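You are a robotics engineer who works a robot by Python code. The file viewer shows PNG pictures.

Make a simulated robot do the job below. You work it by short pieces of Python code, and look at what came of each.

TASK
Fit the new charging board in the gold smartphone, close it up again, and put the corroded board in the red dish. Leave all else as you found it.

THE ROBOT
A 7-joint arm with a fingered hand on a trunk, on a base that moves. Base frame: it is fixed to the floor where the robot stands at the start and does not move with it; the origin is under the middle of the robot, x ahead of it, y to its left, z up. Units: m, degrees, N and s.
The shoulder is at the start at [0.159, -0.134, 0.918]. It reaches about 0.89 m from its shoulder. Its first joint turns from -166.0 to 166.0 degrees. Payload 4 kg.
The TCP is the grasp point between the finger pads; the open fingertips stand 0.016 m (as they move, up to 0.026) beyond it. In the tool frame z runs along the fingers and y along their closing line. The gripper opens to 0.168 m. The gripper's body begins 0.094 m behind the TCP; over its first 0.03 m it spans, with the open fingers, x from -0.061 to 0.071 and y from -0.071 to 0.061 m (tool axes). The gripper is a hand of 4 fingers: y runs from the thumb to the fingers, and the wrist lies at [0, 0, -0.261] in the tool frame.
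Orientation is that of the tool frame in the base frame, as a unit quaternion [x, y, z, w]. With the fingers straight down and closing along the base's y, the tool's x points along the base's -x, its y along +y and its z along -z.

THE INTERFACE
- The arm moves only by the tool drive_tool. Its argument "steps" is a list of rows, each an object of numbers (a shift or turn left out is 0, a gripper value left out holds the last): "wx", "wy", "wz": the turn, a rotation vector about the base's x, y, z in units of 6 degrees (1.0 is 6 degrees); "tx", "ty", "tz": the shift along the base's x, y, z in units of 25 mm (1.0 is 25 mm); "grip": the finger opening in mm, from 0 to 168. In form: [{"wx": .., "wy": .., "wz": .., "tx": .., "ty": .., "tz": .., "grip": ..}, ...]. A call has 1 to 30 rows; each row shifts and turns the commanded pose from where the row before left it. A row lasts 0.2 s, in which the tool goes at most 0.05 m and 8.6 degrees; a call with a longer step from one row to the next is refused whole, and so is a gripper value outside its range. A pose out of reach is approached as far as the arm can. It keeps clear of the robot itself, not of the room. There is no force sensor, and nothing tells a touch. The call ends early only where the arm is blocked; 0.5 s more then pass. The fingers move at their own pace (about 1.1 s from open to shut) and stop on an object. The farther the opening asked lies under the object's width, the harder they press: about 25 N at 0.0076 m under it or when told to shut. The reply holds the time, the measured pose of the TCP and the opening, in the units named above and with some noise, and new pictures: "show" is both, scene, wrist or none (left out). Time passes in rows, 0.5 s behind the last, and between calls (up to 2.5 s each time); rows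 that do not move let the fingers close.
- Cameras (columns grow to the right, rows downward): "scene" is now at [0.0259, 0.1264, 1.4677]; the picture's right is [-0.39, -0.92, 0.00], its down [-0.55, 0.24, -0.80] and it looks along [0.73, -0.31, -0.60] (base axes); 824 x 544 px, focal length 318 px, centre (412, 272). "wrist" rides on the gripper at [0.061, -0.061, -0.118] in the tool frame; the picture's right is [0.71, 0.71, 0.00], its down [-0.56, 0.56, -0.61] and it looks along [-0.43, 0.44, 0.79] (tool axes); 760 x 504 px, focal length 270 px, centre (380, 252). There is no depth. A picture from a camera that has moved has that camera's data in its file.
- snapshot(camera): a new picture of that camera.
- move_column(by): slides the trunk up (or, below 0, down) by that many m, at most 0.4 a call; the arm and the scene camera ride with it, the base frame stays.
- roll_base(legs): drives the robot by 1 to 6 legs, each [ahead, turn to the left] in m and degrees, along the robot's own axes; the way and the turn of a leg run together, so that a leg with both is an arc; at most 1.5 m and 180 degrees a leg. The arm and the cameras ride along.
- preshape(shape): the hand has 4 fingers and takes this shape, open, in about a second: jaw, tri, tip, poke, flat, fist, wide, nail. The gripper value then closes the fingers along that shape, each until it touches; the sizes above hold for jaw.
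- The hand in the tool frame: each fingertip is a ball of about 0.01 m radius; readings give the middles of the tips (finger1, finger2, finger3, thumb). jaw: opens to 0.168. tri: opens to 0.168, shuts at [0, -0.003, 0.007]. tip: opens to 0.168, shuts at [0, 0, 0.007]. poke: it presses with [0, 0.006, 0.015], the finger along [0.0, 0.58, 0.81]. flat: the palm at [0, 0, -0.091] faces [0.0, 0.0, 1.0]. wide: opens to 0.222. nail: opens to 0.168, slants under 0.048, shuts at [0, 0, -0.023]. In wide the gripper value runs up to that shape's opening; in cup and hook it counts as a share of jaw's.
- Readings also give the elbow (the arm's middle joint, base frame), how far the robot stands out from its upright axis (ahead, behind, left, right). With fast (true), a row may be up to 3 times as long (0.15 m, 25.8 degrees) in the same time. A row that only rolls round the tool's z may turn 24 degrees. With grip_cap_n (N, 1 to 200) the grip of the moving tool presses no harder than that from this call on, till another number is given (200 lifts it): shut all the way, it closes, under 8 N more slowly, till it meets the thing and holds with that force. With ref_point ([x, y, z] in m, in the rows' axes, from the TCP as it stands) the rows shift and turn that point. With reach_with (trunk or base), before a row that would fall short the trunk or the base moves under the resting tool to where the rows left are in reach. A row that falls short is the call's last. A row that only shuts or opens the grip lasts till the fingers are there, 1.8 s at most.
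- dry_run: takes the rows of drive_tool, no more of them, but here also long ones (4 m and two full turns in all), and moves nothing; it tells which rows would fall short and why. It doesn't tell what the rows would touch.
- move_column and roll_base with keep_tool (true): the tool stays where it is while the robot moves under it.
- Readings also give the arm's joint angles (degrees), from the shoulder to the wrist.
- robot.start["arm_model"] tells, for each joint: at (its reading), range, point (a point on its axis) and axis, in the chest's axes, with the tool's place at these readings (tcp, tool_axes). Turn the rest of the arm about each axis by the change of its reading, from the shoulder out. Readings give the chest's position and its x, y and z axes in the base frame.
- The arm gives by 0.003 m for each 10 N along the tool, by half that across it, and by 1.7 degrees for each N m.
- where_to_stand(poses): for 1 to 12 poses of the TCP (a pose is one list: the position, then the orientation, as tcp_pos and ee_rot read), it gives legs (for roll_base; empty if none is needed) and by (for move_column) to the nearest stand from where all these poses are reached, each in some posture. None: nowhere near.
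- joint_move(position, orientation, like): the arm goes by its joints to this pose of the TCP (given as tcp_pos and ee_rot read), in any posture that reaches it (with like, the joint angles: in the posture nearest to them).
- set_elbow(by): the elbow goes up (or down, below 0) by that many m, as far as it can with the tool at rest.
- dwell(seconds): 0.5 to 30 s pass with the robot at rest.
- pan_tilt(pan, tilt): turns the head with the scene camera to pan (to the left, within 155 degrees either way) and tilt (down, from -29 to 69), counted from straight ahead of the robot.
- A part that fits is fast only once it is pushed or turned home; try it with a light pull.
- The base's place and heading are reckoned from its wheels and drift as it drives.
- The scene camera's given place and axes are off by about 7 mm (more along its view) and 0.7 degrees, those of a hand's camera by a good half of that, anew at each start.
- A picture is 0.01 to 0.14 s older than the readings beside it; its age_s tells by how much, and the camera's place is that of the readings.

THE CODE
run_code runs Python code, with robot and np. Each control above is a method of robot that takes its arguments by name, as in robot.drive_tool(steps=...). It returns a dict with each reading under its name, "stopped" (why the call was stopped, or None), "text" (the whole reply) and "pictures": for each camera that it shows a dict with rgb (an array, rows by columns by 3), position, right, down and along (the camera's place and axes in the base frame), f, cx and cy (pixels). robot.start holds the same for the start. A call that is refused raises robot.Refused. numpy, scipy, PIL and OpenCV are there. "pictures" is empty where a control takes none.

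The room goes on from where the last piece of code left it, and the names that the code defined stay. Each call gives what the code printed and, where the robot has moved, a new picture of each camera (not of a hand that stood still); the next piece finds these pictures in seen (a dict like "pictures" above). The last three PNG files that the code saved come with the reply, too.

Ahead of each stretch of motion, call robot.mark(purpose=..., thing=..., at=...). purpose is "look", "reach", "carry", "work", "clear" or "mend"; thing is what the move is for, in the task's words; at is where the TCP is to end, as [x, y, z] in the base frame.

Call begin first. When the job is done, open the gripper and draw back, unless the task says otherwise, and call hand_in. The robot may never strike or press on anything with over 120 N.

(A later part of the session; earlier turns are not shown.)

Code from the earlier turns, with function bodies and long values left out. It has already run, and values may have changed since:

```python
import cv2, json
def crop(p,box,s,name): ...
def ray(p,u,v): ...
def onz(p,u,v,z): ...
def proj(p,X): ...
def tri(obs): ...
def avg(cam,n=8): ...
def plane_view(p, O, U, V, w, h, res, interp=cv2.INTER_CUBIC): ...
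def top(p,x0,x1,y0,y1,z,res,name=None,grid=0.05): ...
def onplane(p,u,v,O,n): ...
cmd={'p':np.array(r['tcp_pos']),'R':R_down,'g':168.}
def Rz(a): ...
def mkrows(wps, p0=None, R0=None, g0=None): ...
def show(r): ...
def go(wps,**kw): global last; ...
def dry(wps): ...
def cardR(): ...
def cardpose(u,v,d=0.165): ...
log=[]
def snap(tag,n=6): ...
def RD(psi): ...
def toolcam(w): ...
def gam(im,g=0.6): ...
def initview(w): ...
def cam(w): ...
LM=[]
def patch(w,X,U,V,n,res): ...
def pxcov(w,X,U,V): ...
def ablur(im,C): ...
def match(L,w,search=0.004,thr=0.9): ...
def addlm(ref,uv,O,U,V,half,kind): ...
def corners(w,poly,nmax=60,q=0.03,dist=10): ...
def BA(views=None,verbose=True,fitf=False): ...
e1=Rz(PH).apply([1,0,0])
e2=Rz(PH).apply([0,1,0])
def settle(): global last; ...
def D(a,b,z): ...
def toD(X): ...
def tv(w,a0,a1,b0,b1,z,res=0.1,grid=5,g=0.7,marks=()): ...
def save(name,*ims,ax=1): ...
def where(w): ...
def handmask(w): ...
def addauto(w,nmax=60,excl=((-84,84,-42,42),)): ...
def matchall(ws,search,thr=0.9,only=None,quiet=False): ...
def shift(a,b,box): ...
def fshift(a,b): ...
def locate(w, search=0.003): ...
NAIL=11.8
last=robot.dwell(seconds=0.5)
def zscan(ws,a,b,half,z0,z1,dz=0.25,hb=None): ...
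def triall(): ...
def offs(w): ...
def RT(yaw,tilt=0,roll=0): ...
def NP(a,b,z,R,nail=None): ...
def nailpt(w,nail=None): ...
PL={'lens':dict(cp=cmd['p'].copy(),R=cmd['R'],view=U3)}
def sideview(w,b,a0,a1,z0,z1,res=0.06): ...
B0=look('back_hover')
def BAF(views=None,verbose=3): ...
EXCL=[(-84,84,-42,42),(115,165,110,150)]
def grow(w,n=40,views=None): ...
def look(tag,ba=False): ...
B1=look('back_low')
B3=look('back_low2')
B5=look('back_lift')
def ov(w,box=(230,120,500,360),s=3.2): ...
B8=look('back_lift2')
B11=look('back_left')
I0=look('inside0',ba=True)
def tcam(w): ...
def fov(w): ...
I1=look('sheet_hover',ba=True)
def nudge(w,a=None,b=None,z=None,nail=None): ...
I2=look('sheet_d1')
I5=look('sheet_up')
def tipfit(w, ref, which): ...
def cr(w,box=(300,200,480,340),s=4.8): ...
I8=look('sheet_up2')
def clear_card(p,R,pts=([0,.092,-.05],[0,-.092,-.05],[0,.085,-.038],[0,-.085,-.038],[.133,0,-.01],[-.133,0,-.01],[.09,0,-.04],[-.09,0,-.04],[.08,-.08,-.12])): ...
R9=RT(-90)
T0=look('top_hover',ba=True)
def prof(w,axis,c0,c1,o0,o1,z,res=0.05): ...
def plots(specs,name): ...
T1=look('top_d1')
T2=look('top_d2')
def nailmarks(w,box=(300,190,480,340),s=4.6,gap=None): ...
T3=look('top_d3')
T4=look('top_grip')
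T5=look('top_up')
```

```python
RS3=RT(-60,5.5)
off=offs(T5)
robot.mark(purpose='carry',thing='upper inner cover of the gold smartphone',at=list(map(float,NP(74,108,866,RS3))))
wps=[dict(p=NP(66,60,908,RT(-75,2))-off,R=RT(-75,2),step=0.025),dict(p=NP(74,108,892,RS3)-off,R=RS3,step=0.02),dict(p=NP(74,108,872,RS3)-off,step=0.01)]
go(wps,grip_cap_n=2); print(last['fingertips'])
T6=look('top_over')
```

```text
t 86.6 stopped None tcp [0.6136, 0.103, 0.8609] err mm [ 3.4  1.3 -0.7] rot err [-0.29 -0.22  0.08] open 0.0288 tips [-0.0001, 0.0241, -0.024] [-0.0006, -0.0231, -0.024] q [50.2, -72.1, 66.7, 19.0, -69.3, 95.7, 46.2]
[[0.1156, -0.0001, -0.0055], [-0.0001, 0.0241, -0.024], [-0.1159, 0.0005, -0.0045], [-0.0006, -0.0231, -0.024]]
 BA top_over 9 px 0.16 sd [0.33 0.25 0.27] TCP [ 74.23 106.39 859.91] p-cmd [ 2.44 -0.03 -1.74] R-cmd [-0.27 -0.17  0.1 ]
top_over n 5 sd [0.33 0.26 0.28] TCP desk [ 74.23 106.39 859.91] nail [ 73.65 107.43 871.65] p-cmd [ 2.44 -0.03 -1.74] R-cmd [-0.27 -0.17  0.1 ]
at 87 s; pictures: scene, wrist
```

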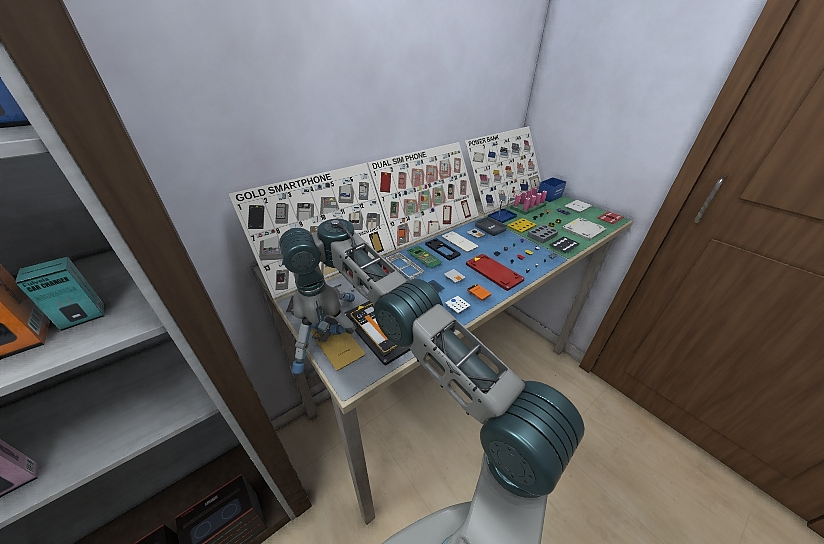

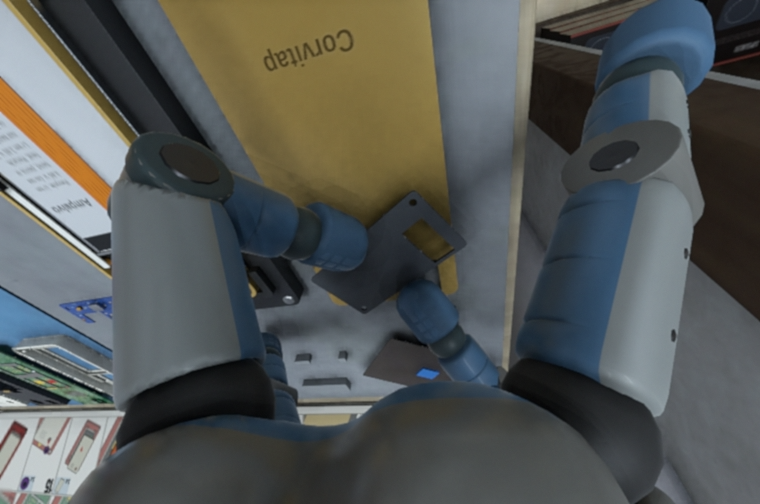

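```python
go([dict(p=cmd['p']-[0,0,0.004],n=2),dict(p=cmd['p']-[0,0,0.0068],n=2)]); print(last['fingertips'])
T7=look('top_set'); print(shift(T6,T7,(400,190,430,215)),shift(T6,T7,(350,295,380,315)))
PL['top'].update(cp=cmd['p'].copy(),R=cmd['R'],view=T7)
robot.mark(purpose='clear',thing='upper inner cover of the gold smartphone',at=list(map(float,cmd['p']+[0,0,0.035])))
go([dict(g=37),dict(p=cmd['p']+[0,0,0.005]),dict(p=cmd['p']+[0,0,0.038],step=0.016)],grip_cap_n=200)
T8=look('top_left'); PL['top']['after']=T8
save('a.png',tv(T8,-55,165,50,175,865,0.2,10,g=0.6))
```

```text
t 87.6 stopped None tcp [0.6131, 0.1009, 0.8544] err mm [ 2.9 -0.8 -0.4] rot err [-0.29 -0.22  0.08] open 0.0294 tips [-0.0002, 0.0232, -0.0248] [-0.0006, -0.0231, -0.024] q [50.4, -72.4, 68.0, 17.8, -69.7, 95.7, 46.6]
[[0.1167, 0.0005, -0.0047], [-0.0002, 0.0232, -0.0248], [-0.1159, 0.0005, -0.0045], [-0.0006, -0.0231, -0.024]]
 BA top_set 43 px 0.05 sd [0.26 0.2  0.2 ] TCP [ 74.59 107.4  854.2 ] p-cmd [ 2.52  1.03 -0.64] R-cmd [-0.27 -0.16  0.09]
top_set n 7 sd [0.32 0.18 0.21] TCP desk [ 74.59 107.4  854.2 ] nail [ 74.   108.44 865.94] p-cmd [ 2.52  1.03 -0.64] R-cmd [-0.27 -0.16  0.09]
None (array([-0.3 , -1.22]), 0.93)
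t 89.4 stopped None tcp [0.612, 0.1024, 0.8906] err mm [ 1.8  0.7 -2.2] rot err [-0.29 -0.22  0.08] open 0.0369 tips [-0.0007, 0.0272, -0.023] [-0.0004, -0.0277, -0.0232] q [47.5, -69.3, 59.9, 25.5, -66.7, 95.8, 43.5]
 BA top_left 36 px 0.04 sd [0.25 0.18 0.27] TCP [ 74.46 107.57 891.67] p-cmd [ 2.36  1.17 -1.18] R-cmd [-0.18 -0.17  0.14]
top_left n 9 sd [0.5  0.28 0.35] TCP desk [ 74.46 107.57 891.67] nail [ 73.87 108.59 903.41] p-cmd [ 2.36  1.17 -1.18] R-cmd [-0.18 -0.17  0.14]
at 89 s; pictures: scene, wrist, a.png
```

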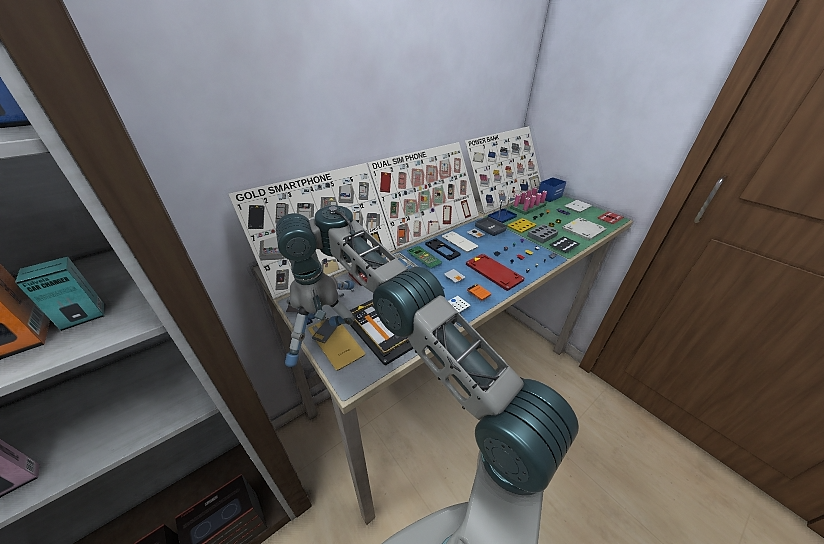

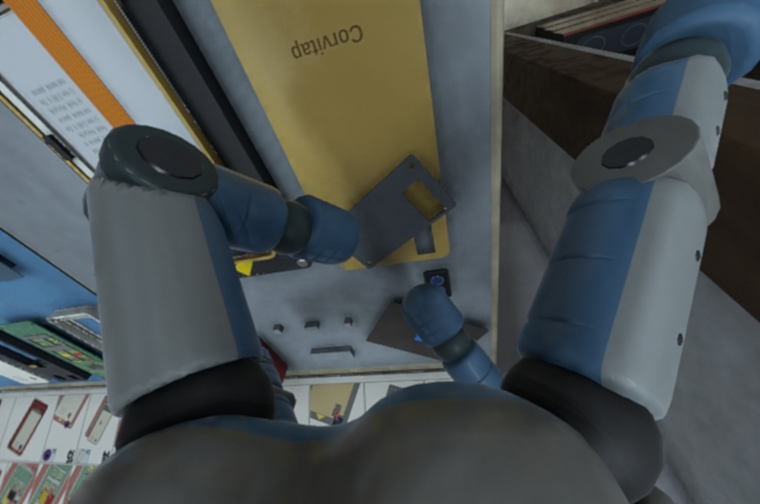

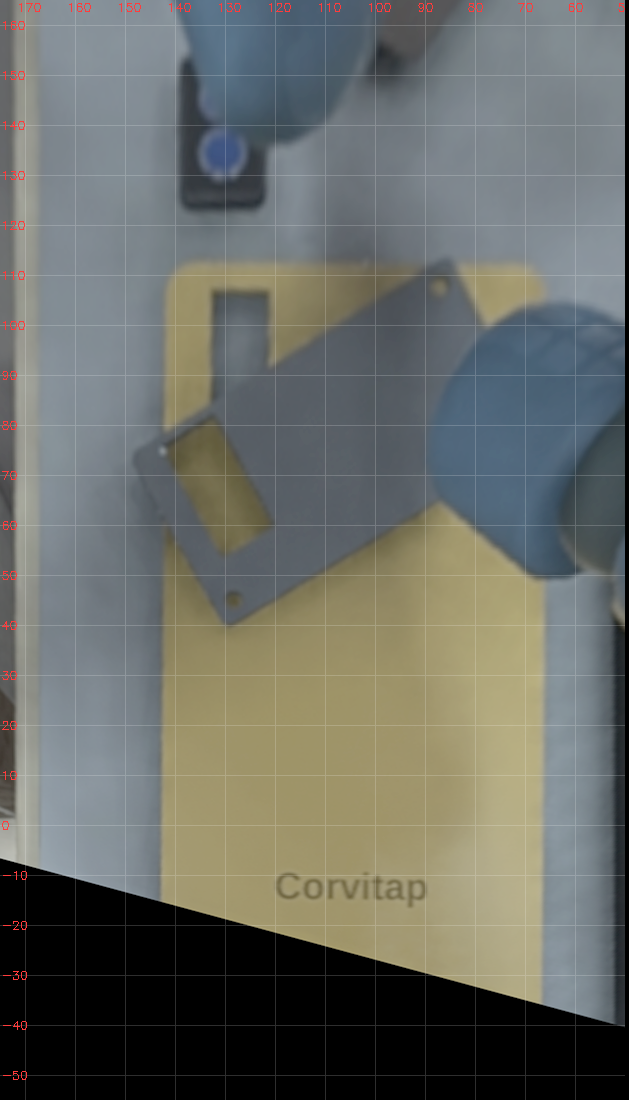

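```python
off=np.array([0.0022,0.0008,-0.0015])
robot.mark(purpose='reach',thing='speaker cover of the gold smartphone',at=list(map(float,NP(-66.5,0,880,R9))))
wps=[dict(p=NP(-40,20,912,RT(-85,1))-off,R=RT(-85,1),g=20),dict(p=NP(-66.5,0,898,R9)-off,R=R9,n=2)]
dry(wps); go(wps)
def addat(w,a,b,z,half,kind='phone'):
    return addlm(w,proj(cam(w),D(a,b,z))[0],[0,0,z/1e3],-e2,-e1,half/1e3,kind)
n0=len(LM)
for a,b in [(10,-6),(10,-14),(-2,-6),(-10,-8),(-10,-17),(-18,-6),(-25,-8),(-26,-18)]: addat(T0,a,b,879.3,4)
addat(T0,25.5,33,879.3,3); addat(T0,56,22.5,880.5,4); addat(T0,78,36,880,4); addat(T0,-80,-36.5,880,3)
matchall(log[-22:],0.003,only=LM[n0:])
K0=look('spk_hover',ba=True)
for L in LM[n0:n0+12]: print(L.get('n'),toD(L['X']))
save('a.png',tv(K0,-110,90,-55,55,880,0.16,5,g=0.6))
```

```text
every row is in reach
fingertips at the last pose, as now bent (base frame): [[0.473, 0.083, 0.899], [0.531, -0.03, 0.909], [0.536, -0.157, 0.899], [0.477, -0.044, 0.909]]
t 91.3 stopped None tcp [0.5047, -0.0353, 0.8857] err mm [ 3.1  2.7 -2. ] rot err [ 0.11 -0.23  0.15] open 0.0201 tips [0.0003, 0.0188, -0.0242] [0.0002, -0.0199, -0.0232] q [97.9, -105.0, 58.2, 31.6, -69.9, 90.0, 62.1]
 BA spk_hover 21 px 0.08 sd [0.23 0.16 0.33] TCP [-66.26   0.79 886.7 ] p-cmd [ 2.23  1.62 -1.  ] R-cmd [ 0.07 -0.27 -0.  ]
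spk_hover n 13 sd [0.15 0.1  0.37] TCP desk [-66.26   0.79 886.7 ] nail [-66.32   0.79 898.5 ] p-cmd [ 2.23  1.62 -1.  ] R-cmd [ 0.07 -0.27 -0.  ]
4 [ 10.0453  -6.3692 878.5281]
None [ 10.  -14.  879.3]
3 [ -1.9626  -6.3317 878.5775]
0 [ -9.9748  -7.798  879.635 ]
0 [-10.0346 -17.266  878.7777]
3 [-18.0291  -6.123  878.9771]
3 [-25.0625  -8.1917 878.9312]
0 [-25.9525 -17.8776 879.4358]
7 [ 25.3137  33.1441 879.5569]
6 [ 56.355   22.427  879.7826]
9 [ 78.4721  35.8414 879.2108]
0 [-79.8319 -36.2819 880.234 ]
at 91 s; pictures: scene, wrist, a.png
```

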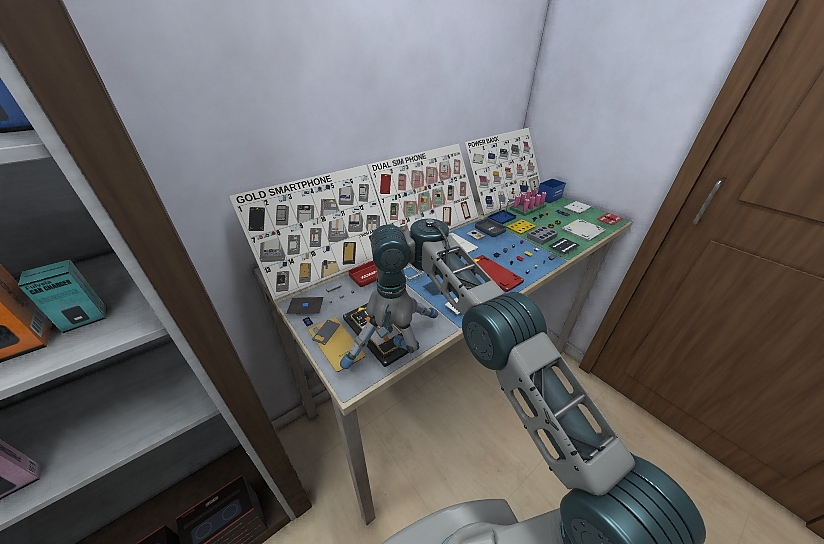

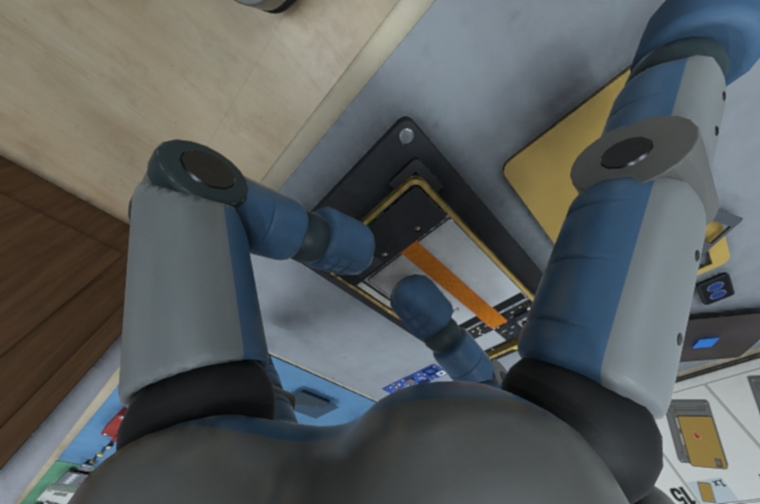

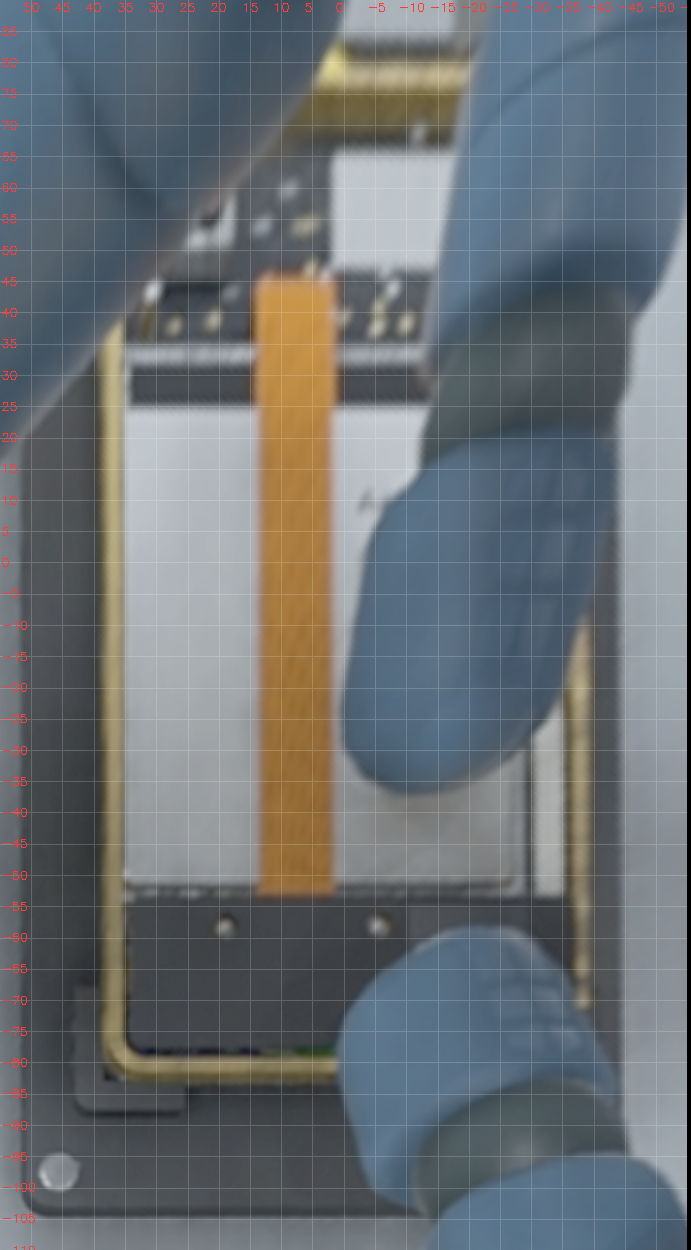

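```python
n0=len(LM)
addat(K0,-97.8,45.5,880,4.5); LM[-1]['X']=LM[-1]['X0']=onz(cam(K0),*LM[-1]['uv'],0.8718)
for uv,z in [((392,184),875),((417,159),875),((415,179),880),((442,186),875),((404,117),871.5)]: addlm(K0,uv,[0,0,z/1e3],-e2,-e1,0.003,'jig')
addat(K0,-51,34,879,2.5)
matchall([I0,I1,I2,I5,I8,B0,B1,B3,B5,B8,T0,T5,log[0]],0.003,thr=0.85,only=LM[n0:])
go([dict(p=nudge(K0,-66.5,-1.5,883.8),step=0.006)])
K1=look('spk_d1',ba=True)
go([dict(p=nudge(K1,-66.5,-1.5,879.4),n=3)])
K2=look('spk_d2',ba=True); print(fshift(K1,K2))
for L in LM[n0:n0+7]: print(L.get('n'),toD(L['X']))
save('a.png',nailmarks(K1),nailmarks(K2))
```

```text
t 92.3 stopped None tcp [0.5046, -0.0373, 0.8717] err mm [ 2.6  2.9 -1.3] rot err [ 0.09 -0.07  0.15] open 0.0201 tips [0.0003, 0.0188, -0.0242] [0.0002, -0.0199, -0.0232] q [101.9, -108.5, 62.5, 27.5, -67.2, 90.0, 58.9]
 BA spk_d1 27 px 0.07 sd [0.21 0.15 0.34] TCP [-66.58  -1.29 873.41] p-cmd [2.04 1.79 0.4 ] R-cmd [ 0.05 -0.13  0.05]
spk_d1 n 12 sd [0.16 0.08 0.42] TCP desk [-66.58  -1.29 873.41] nail [-66.61  -1.3  885.21] p-cmd [2.04 1.79 0.4 ] R-cmd [ 0.05 -0.13  0.05]
t 93.1 stopped None tcp [0.506, -0.0387, 0.8665] err mm [ 3.9  1.7 -0.7] rot err [ 0.09 -0.07  0.15] open 0.0202 tips [0.0003, 0.0188, -0.0242] [-0.0001, -0.0192, -0.0243] q [102.3, -108.7, 63.5, 26.3, -67.4, 90.0, 59.0]
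 BA spk_d2 27 px 0.08 sd [0.18 0.14 0.26] TCP [-65.53  -1.85 866.53] p-cmd [ 3.04  1.69 -0.67] R-cmd [ 0.08 -0.21  0.06]
spk_d2 n 9 sd [0.14 0.05 0.4 ] TCP desk [-65.53  -1.85 866.53] nail [-65.58  -1.85 878.32] p-cmd [ 3.04  1.69 -0.67] R-cmd [ 0.08 -0.21  0.06]
((array([0.24, 0.99]), 0.96), (array([ 0.38, -0.68]), 0.38), (array([0.07, 0.03]), 0.92))
6 [-95.7635  44.5853 871.8029]
0 [-84.5703  25.3634 875.224 ]
0 [-85.1321  41.8528 874.7463]
0 [-79.7034  35.6053 878.1149]
0 [-66.2771  42.1404 874.8707]
4 [-101.5302   48.9434  868.8225]
0 [-49.0655  33.0993 875.8527]
at 93 s; pictures: scene, wrist, t.png, a.png
```

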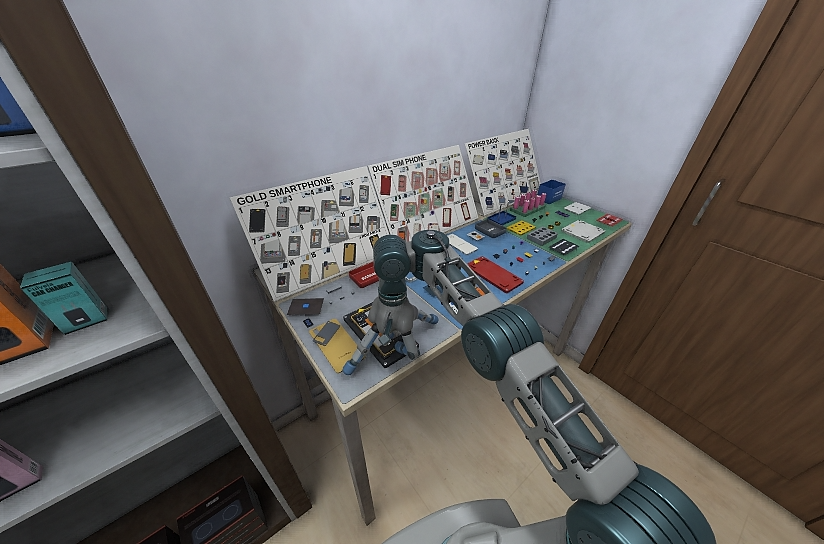

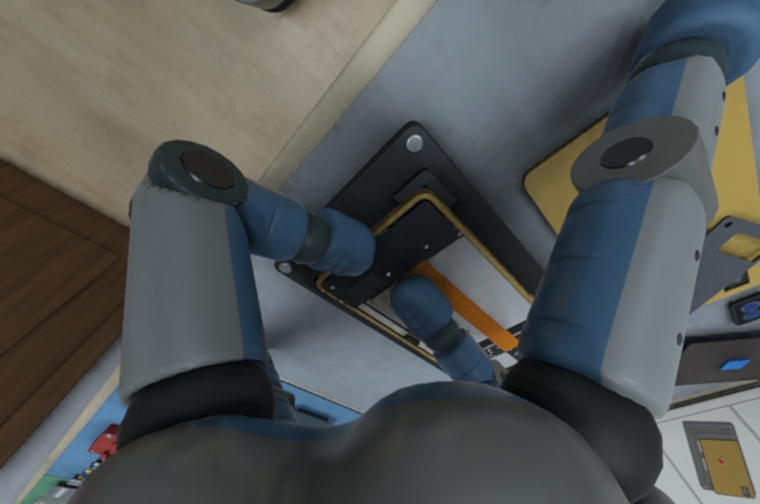

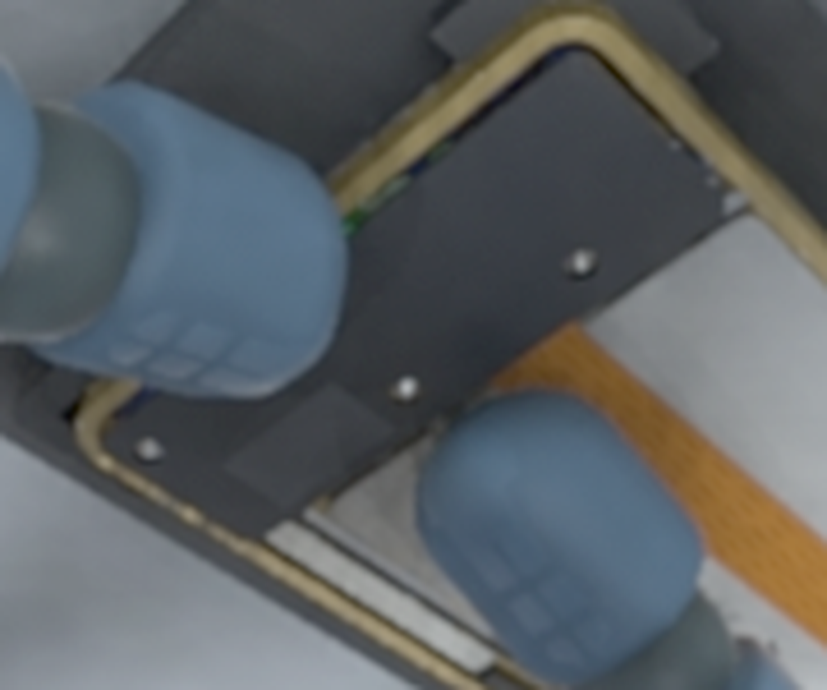

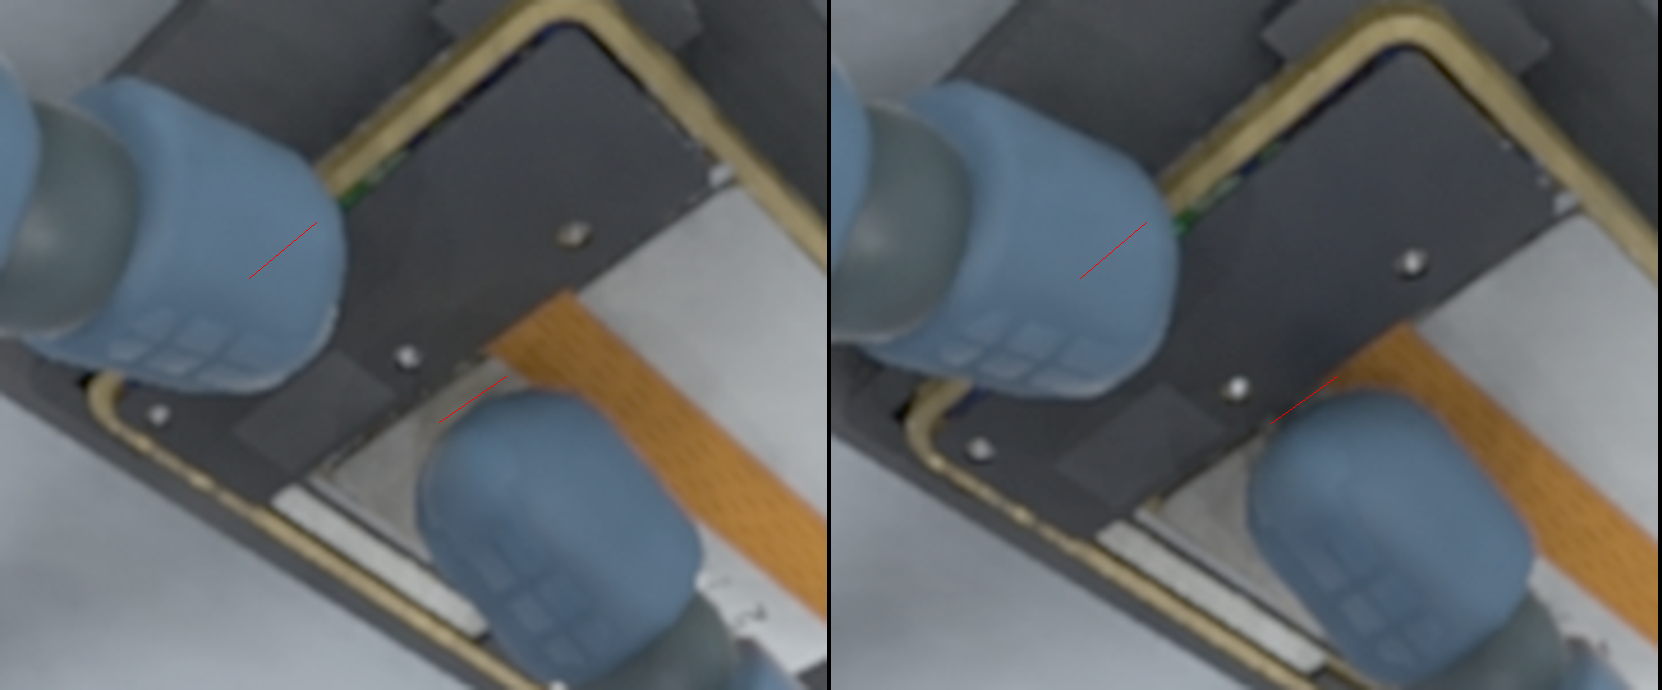

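```python
robot.mark(purpose='work',thing='speaker cover of the gold smartphone',at=list(map(float,cmd['p']+[0,0,0.022])))
go([dict(p=cmd['p']+[0,0,0.0012]-0.0008*e1,n=2),dict(g=12.3),dict(n=2)]); print(last['fingertips'])
K3=look('spk_grip',ba=True)
save('a.png',nailmarks(K3))
```

```text
t 95.9 stopped None tcp [0.5036, -0.0386, 0.8681] err mm [ 2.2  2.  -0.3] rot err [-0.05 -0.25  0.15] open 0.0138 tips [0.0005, 0.0152, -0.0239] [-0.0003, -0.0152, -0.0251] q [102.8, -109.1, 63.2, 26.5, -67.6, 90.1, 59.1]
[[0.1104, 0.0001, -0.0016], [0.0005, 0.0152, -0.0239], [-0.1099, -0.0001, -0.0018], [-0.0003, -0.0152, -0.0251]]
 BA spk_grip 29 px 0.08 sd [0.18 0.13 0.27] TCP [-67.44  -2.1  868.86] p-cmd [2.03 1.16 0.46] R-cmd [-0.06 -0.28  0.04]
spk_grip n 15 sd [0.15 0.06 0.4 ] TCP desk [-67.44  -2.1  868.86] nail [-67.49  -2.07 880.66] p-cmd [2.03 1.16 0.46] R-cmd [-0.06 -0.28  0.04]
at 96 s; pictures: scene, wrist, t.png, a.png
```

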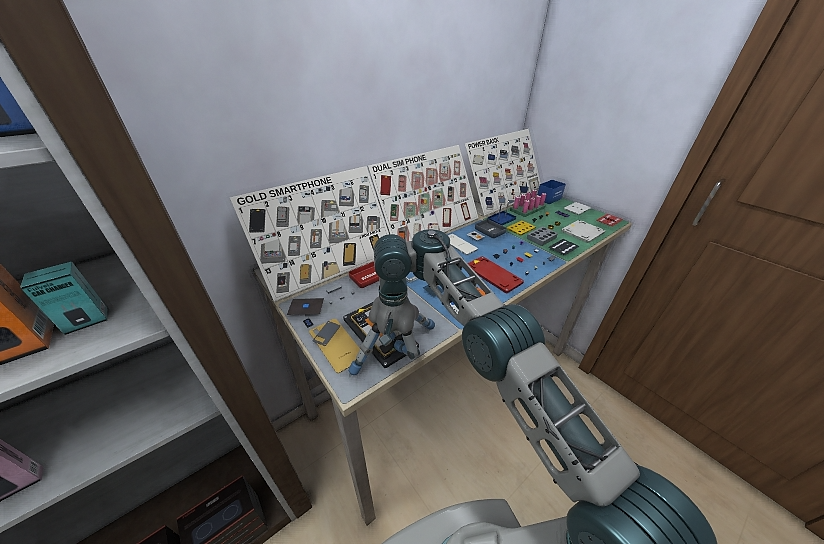

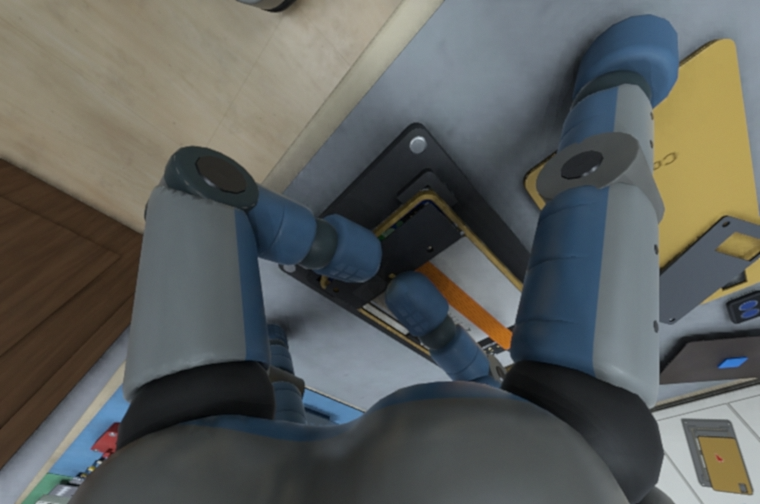

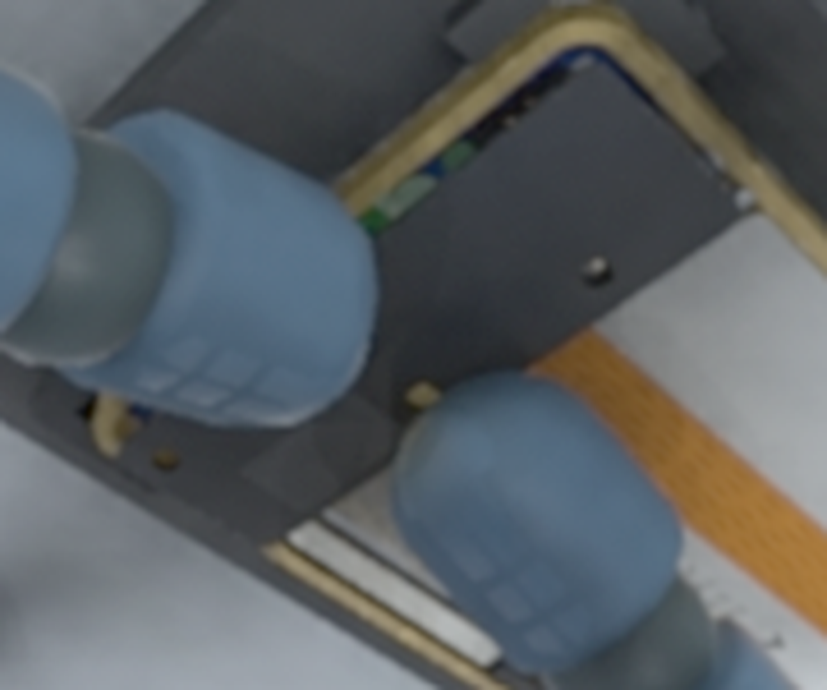

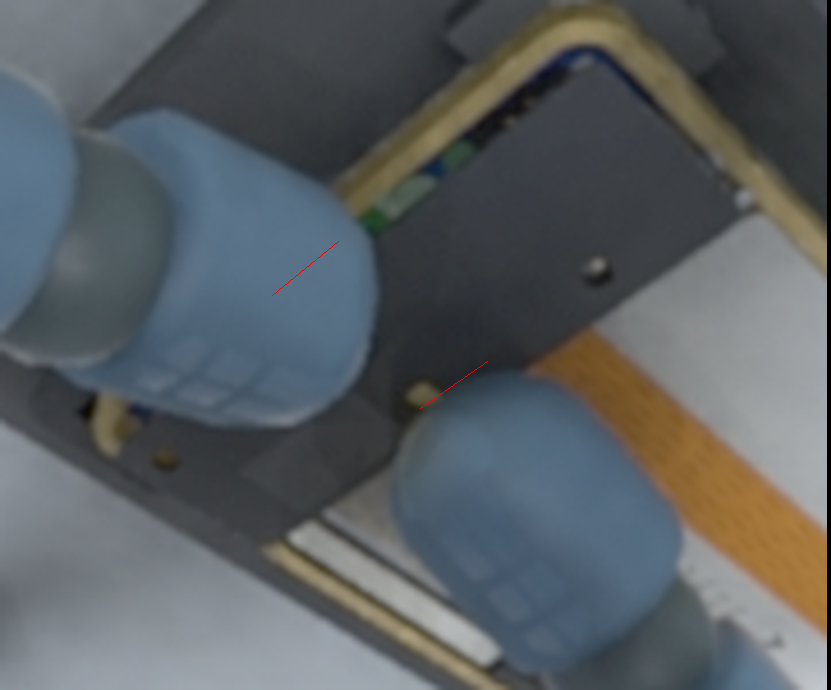

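```python
go([dict(p=cmd['p']+[0,0,0.006],step=0.003),dict(p=cmd['p']+[0,0,0.022],step=0.008)]); print(last['fingertips'])
K4=look('spk_up',ba=True)
PL['spk']=dict(grip=K3,lift=K4,orig=[K0,K1,K2,T0,I0,I1])
save('a.png',cr(K4,(280,120,500,350),5.5))
```

```text
t 97.2 stopped None tcp [0.5049, -0.0405, 0.8873] err mm [ 3.5  0.1 -3.1] rot err [ 0.09 -0.07  0.15] open 0.0127 tips [0.0005, 0.0152, -0.0239] [-0.0007, -0.0148, -0.0239] q [100.1, -106.8, 58.5, 31.3, -66.3, 90.0, 58.1]
[[0.1138, 0.0001, -0.0042], [0.0005, 0.0152, -0.0239], [-0.113, -0.0002, -0.0046], [-0.0007, -0.0148, -0.0239]]
 BA spk_up 43 px 0.10 sd [0.17 0.12 0.25] TCP [-67.12  -2.09 888.28] p-cmd [ 2.33  1.25 -2.12] R-cmd [ 0.01 -0.15  0.06]
spk_up n 24 sd [0.11 0.07 0.33] TCP desk [-67.12  -2.09 888.28] nail [-67.16  -2.08 900.08] p-cmd [ 2.33  1.25 -2.12] R-cmd [ 0.01 -0.15  0.06]
at 97 s; pictures: scene, wrist, t.png, a.png
```

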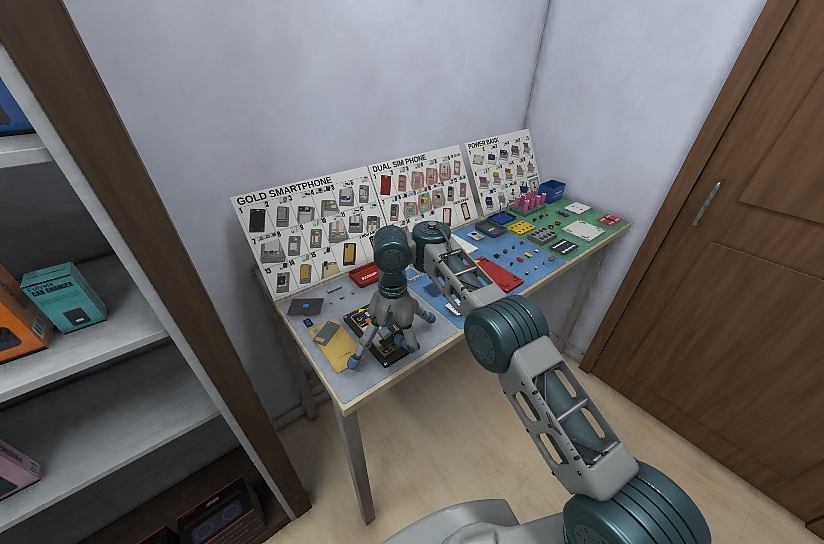

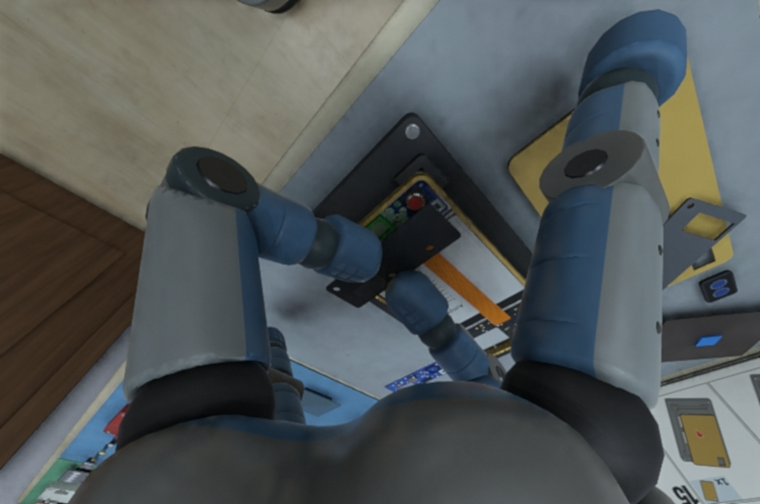

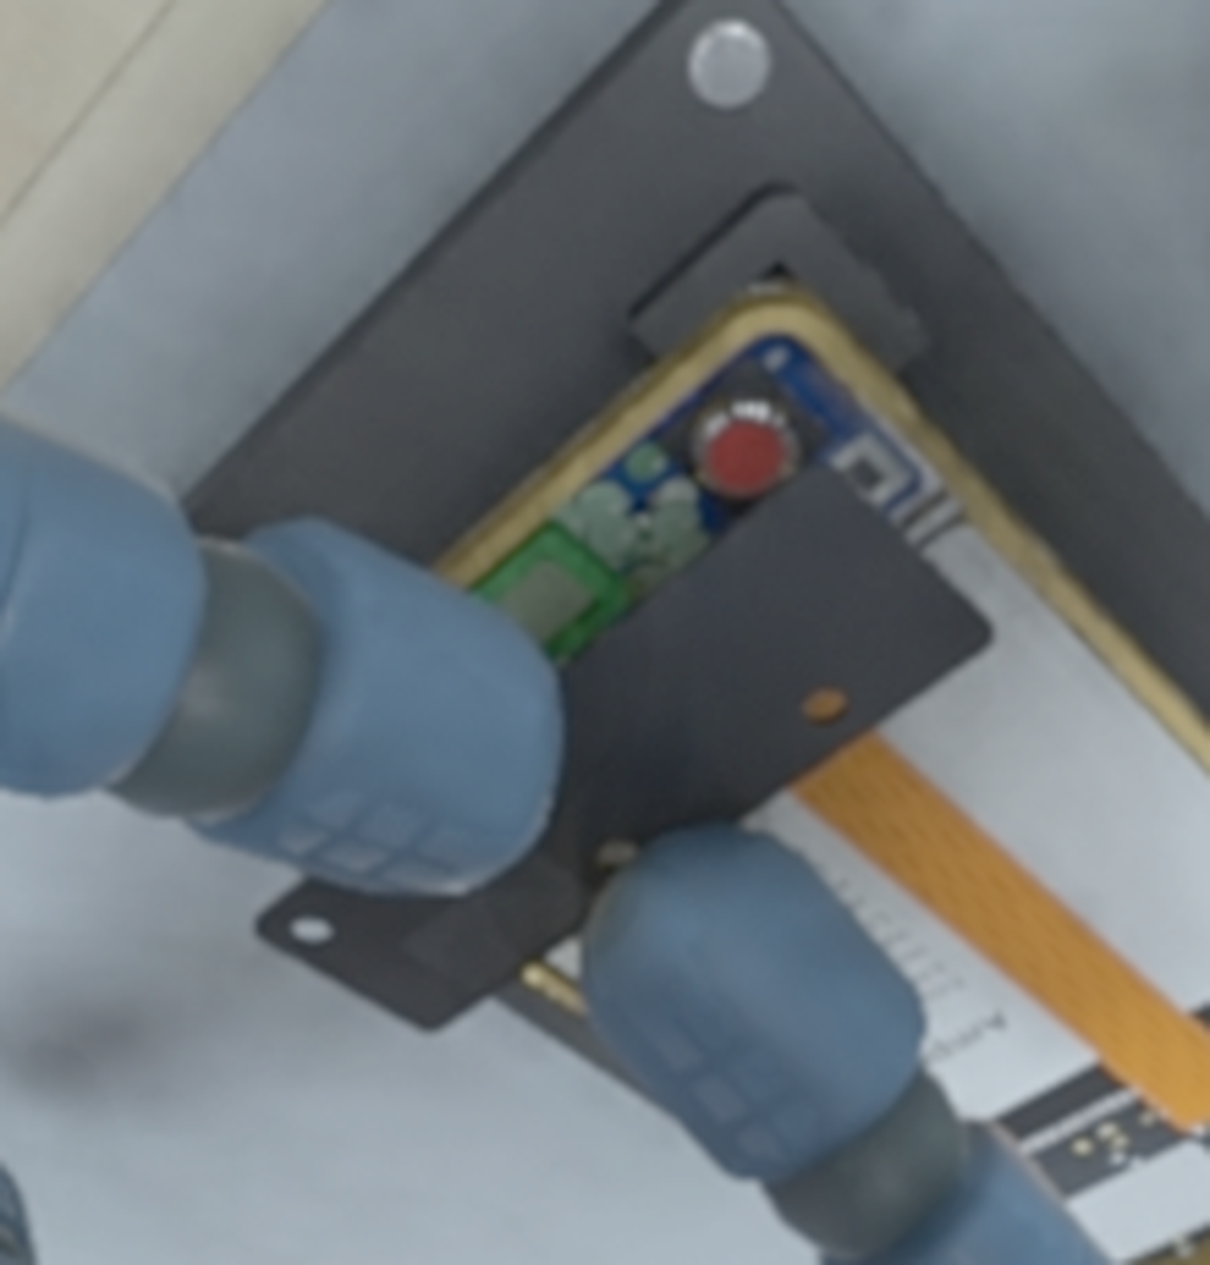

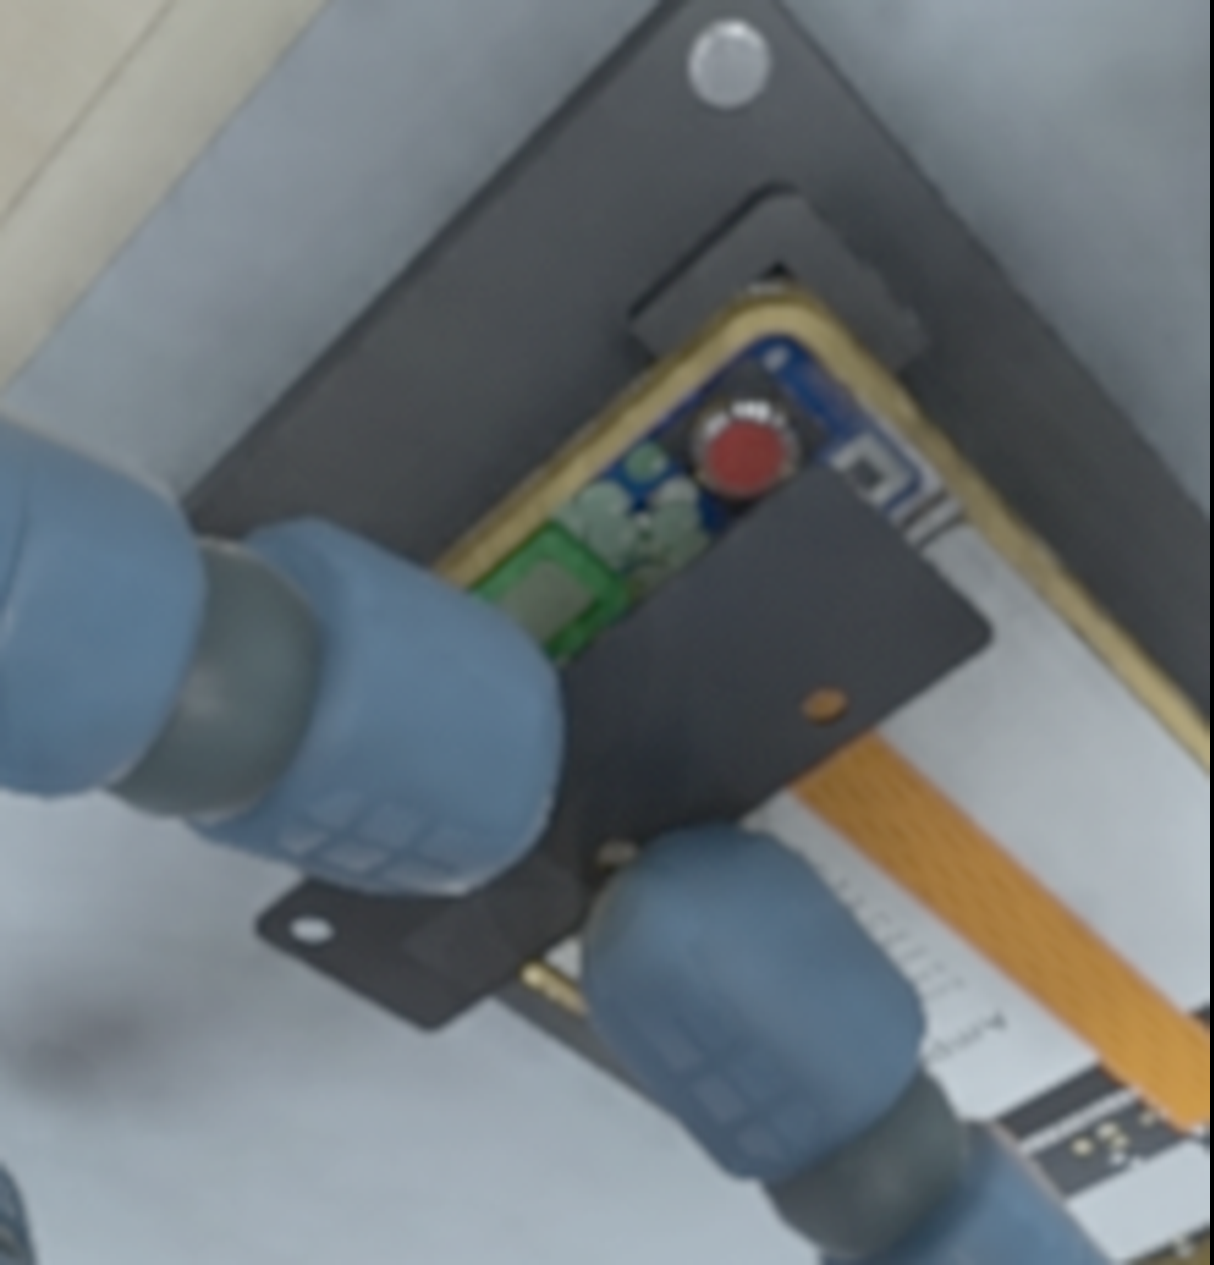

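```python
RS1=RT(-135)
off=np.array([0.002,0.0012,-0.001])
wps=[dict(p=NP(-74,70,908,RT(-112))-off,R=RT(-112),step=0.025),dict(p=NP(-86,136,892,RS1)-off,R=RS1,step=0.02),dict(p=NP(-86,136,868,RS1)-off,step=0.01)]
dry(wps)
robot.mark(purpose='carry',thing='speaker cover of the gold smartphone',at=list(map(float,NP(-86,136,862,RS1))))
go(wps); print(last['fingertips'])
EXCL.append((-125,-45,95,178))
K5=look('spk_over')
```

```text
every row is in reach
fingertips at the last pose, as now bent (base frame): [[0.508, 0.188, 0.859], [0.464, 0.082, 0.879], [0.394, -0.009, 0.859], [0.438, 0.097, 0.879]]
t 99.7 stopped None tcp [0.4511, 0.0888, 0.8557] err mm [ 2.9  0.6 -1.5] rot err [ 0.21 -0.14  0.3 ] open 0.0128 tips [0.0003, 0.016, -0.0246] [-0.0007, -0.0148, -0.0239] q [111.2, -132.7, 64.9, 24.9, -54.3, 89.9, 105.8]
[[0.1198, -0.0001, -0.0089], [0.0003, 0.016, -0.0246], [-0.1212, -0.0006, -0.0101], [-0.0007, -0.0148, -0.0239]]
 BA spk_over 6 px 0.11 sd [0.19 0.4  0.32] TCP [-85.77 135.91 855.62] p-cmd [ 2.25  1.17 -1.58] R-cmd [ 0.2  -0.21  0.24]
spk_over n 3 sd [0.18 0.39 0.27] TCP desk [-85.77 135.91 855.62] nail [-85.82 135.88 867.42] p-cmd [ 2.25  1.17 -1.58] R-cmd [ 0.2  -0.21  0.24]
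at 100 s; pictures: scene, wrist
```

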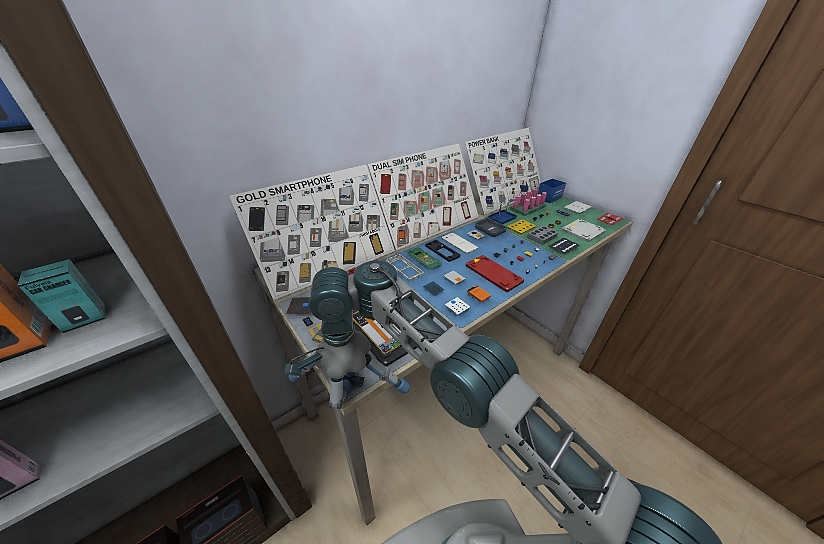

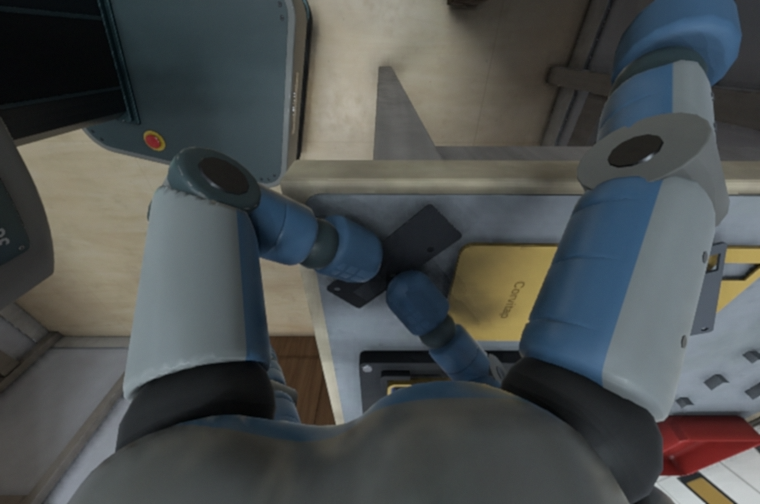

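```python
go([dict(p=cmd['p']-[0,0,0.0063],n=3)])
K6=look('spk_set'); print(fshift(K5,K6),shift(K5,K6,(415,200,465,245)))
PL['spk'].update(cp=cmd['p'].copy(),R=cmd['R'],view=K6)
robot.mark(purpose='clear',thing='speaker cover of the gold smartphone',at=list(map(float,cmd['p']+[0,0,0.035])))
go([dict(g=17),dict(g=26),dict(p=cmd['p']+[0,0,0.005]),dict(p=cmd['p']+[0,0,0.036],step=0.016)])
K7=look('spk_left'); PL['spk']['after']=K7
save('a.png',tv(K7,-135,-35,85,185,863,0.12,10,g=0.6))
```

```text
t 100.8 stopped None tcp [0.4519, 0.0886, 0.8513] err mm [3.7 0.4 0.4] rot err [ 0.27 -0.24  0.2 ] open 0.0145 tips [-0.0003, 0.0143, -0.0256] [-0.0007, -0.0148, -0.0239] q [109.2, -130.8, 64.6, 25.0, -57.3, 90.0, 109.0]
 BA spk_set 12 px 0.13 sd [0.19 0.34 0.28] TCP [-85.14 135.19 852.3 ] p-cmd [3.04 0.63 1.4 ] R-cmd [ 0.19 -0.28  0.2 ]
spk_set n 2 sd [0.24 0.4  0.28] TCP desk [-85.14 135.19 852.3 ] nail [-85.21 135.16 864.1 ] p-cmd [3.04 0.63 1.4 ] R-cmd [ 0.19 -0.28  0.2 ]
((array([-1.37, -0.55]), 0.95), (array([0.25, 3.21]), 0.93), None) (array([-1.19, -0.59]), 0.84)
t 102.6 stopped None tcp [0.4527, 0.0908, 0.8853] err mm [ 4.5  2.6 -1.6] rot err [ 0.27 -0.24  0.3 ] open 0.0262 tips [-0.0003, 0.0229, -0.0232] [0.0004, -0.0231, -0.0232] q [103.7, -126.9, 56.6, 33.2, -54.0, 89.9, 107.1]
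 BA spk_left 15 px 0.22 sd [0.17 0.4  0.33] TCP [-84.47 136.99 885.47] p-cmd [ 3.22  2.55 -1.43] R-cmd [ 0.21 -0.27  0.31]
spk_left n 7 sd [0.16 0.39 0.33] TCP desk [-84.47 136.99 885.47] nail [-84.54 136.96 897.27] p-cmd [ 3.22  2.55 -1.43] R-cmd [ 0.21 -0.27  0.31]
at 103 s; pictures: scene, wrist, a.png
```

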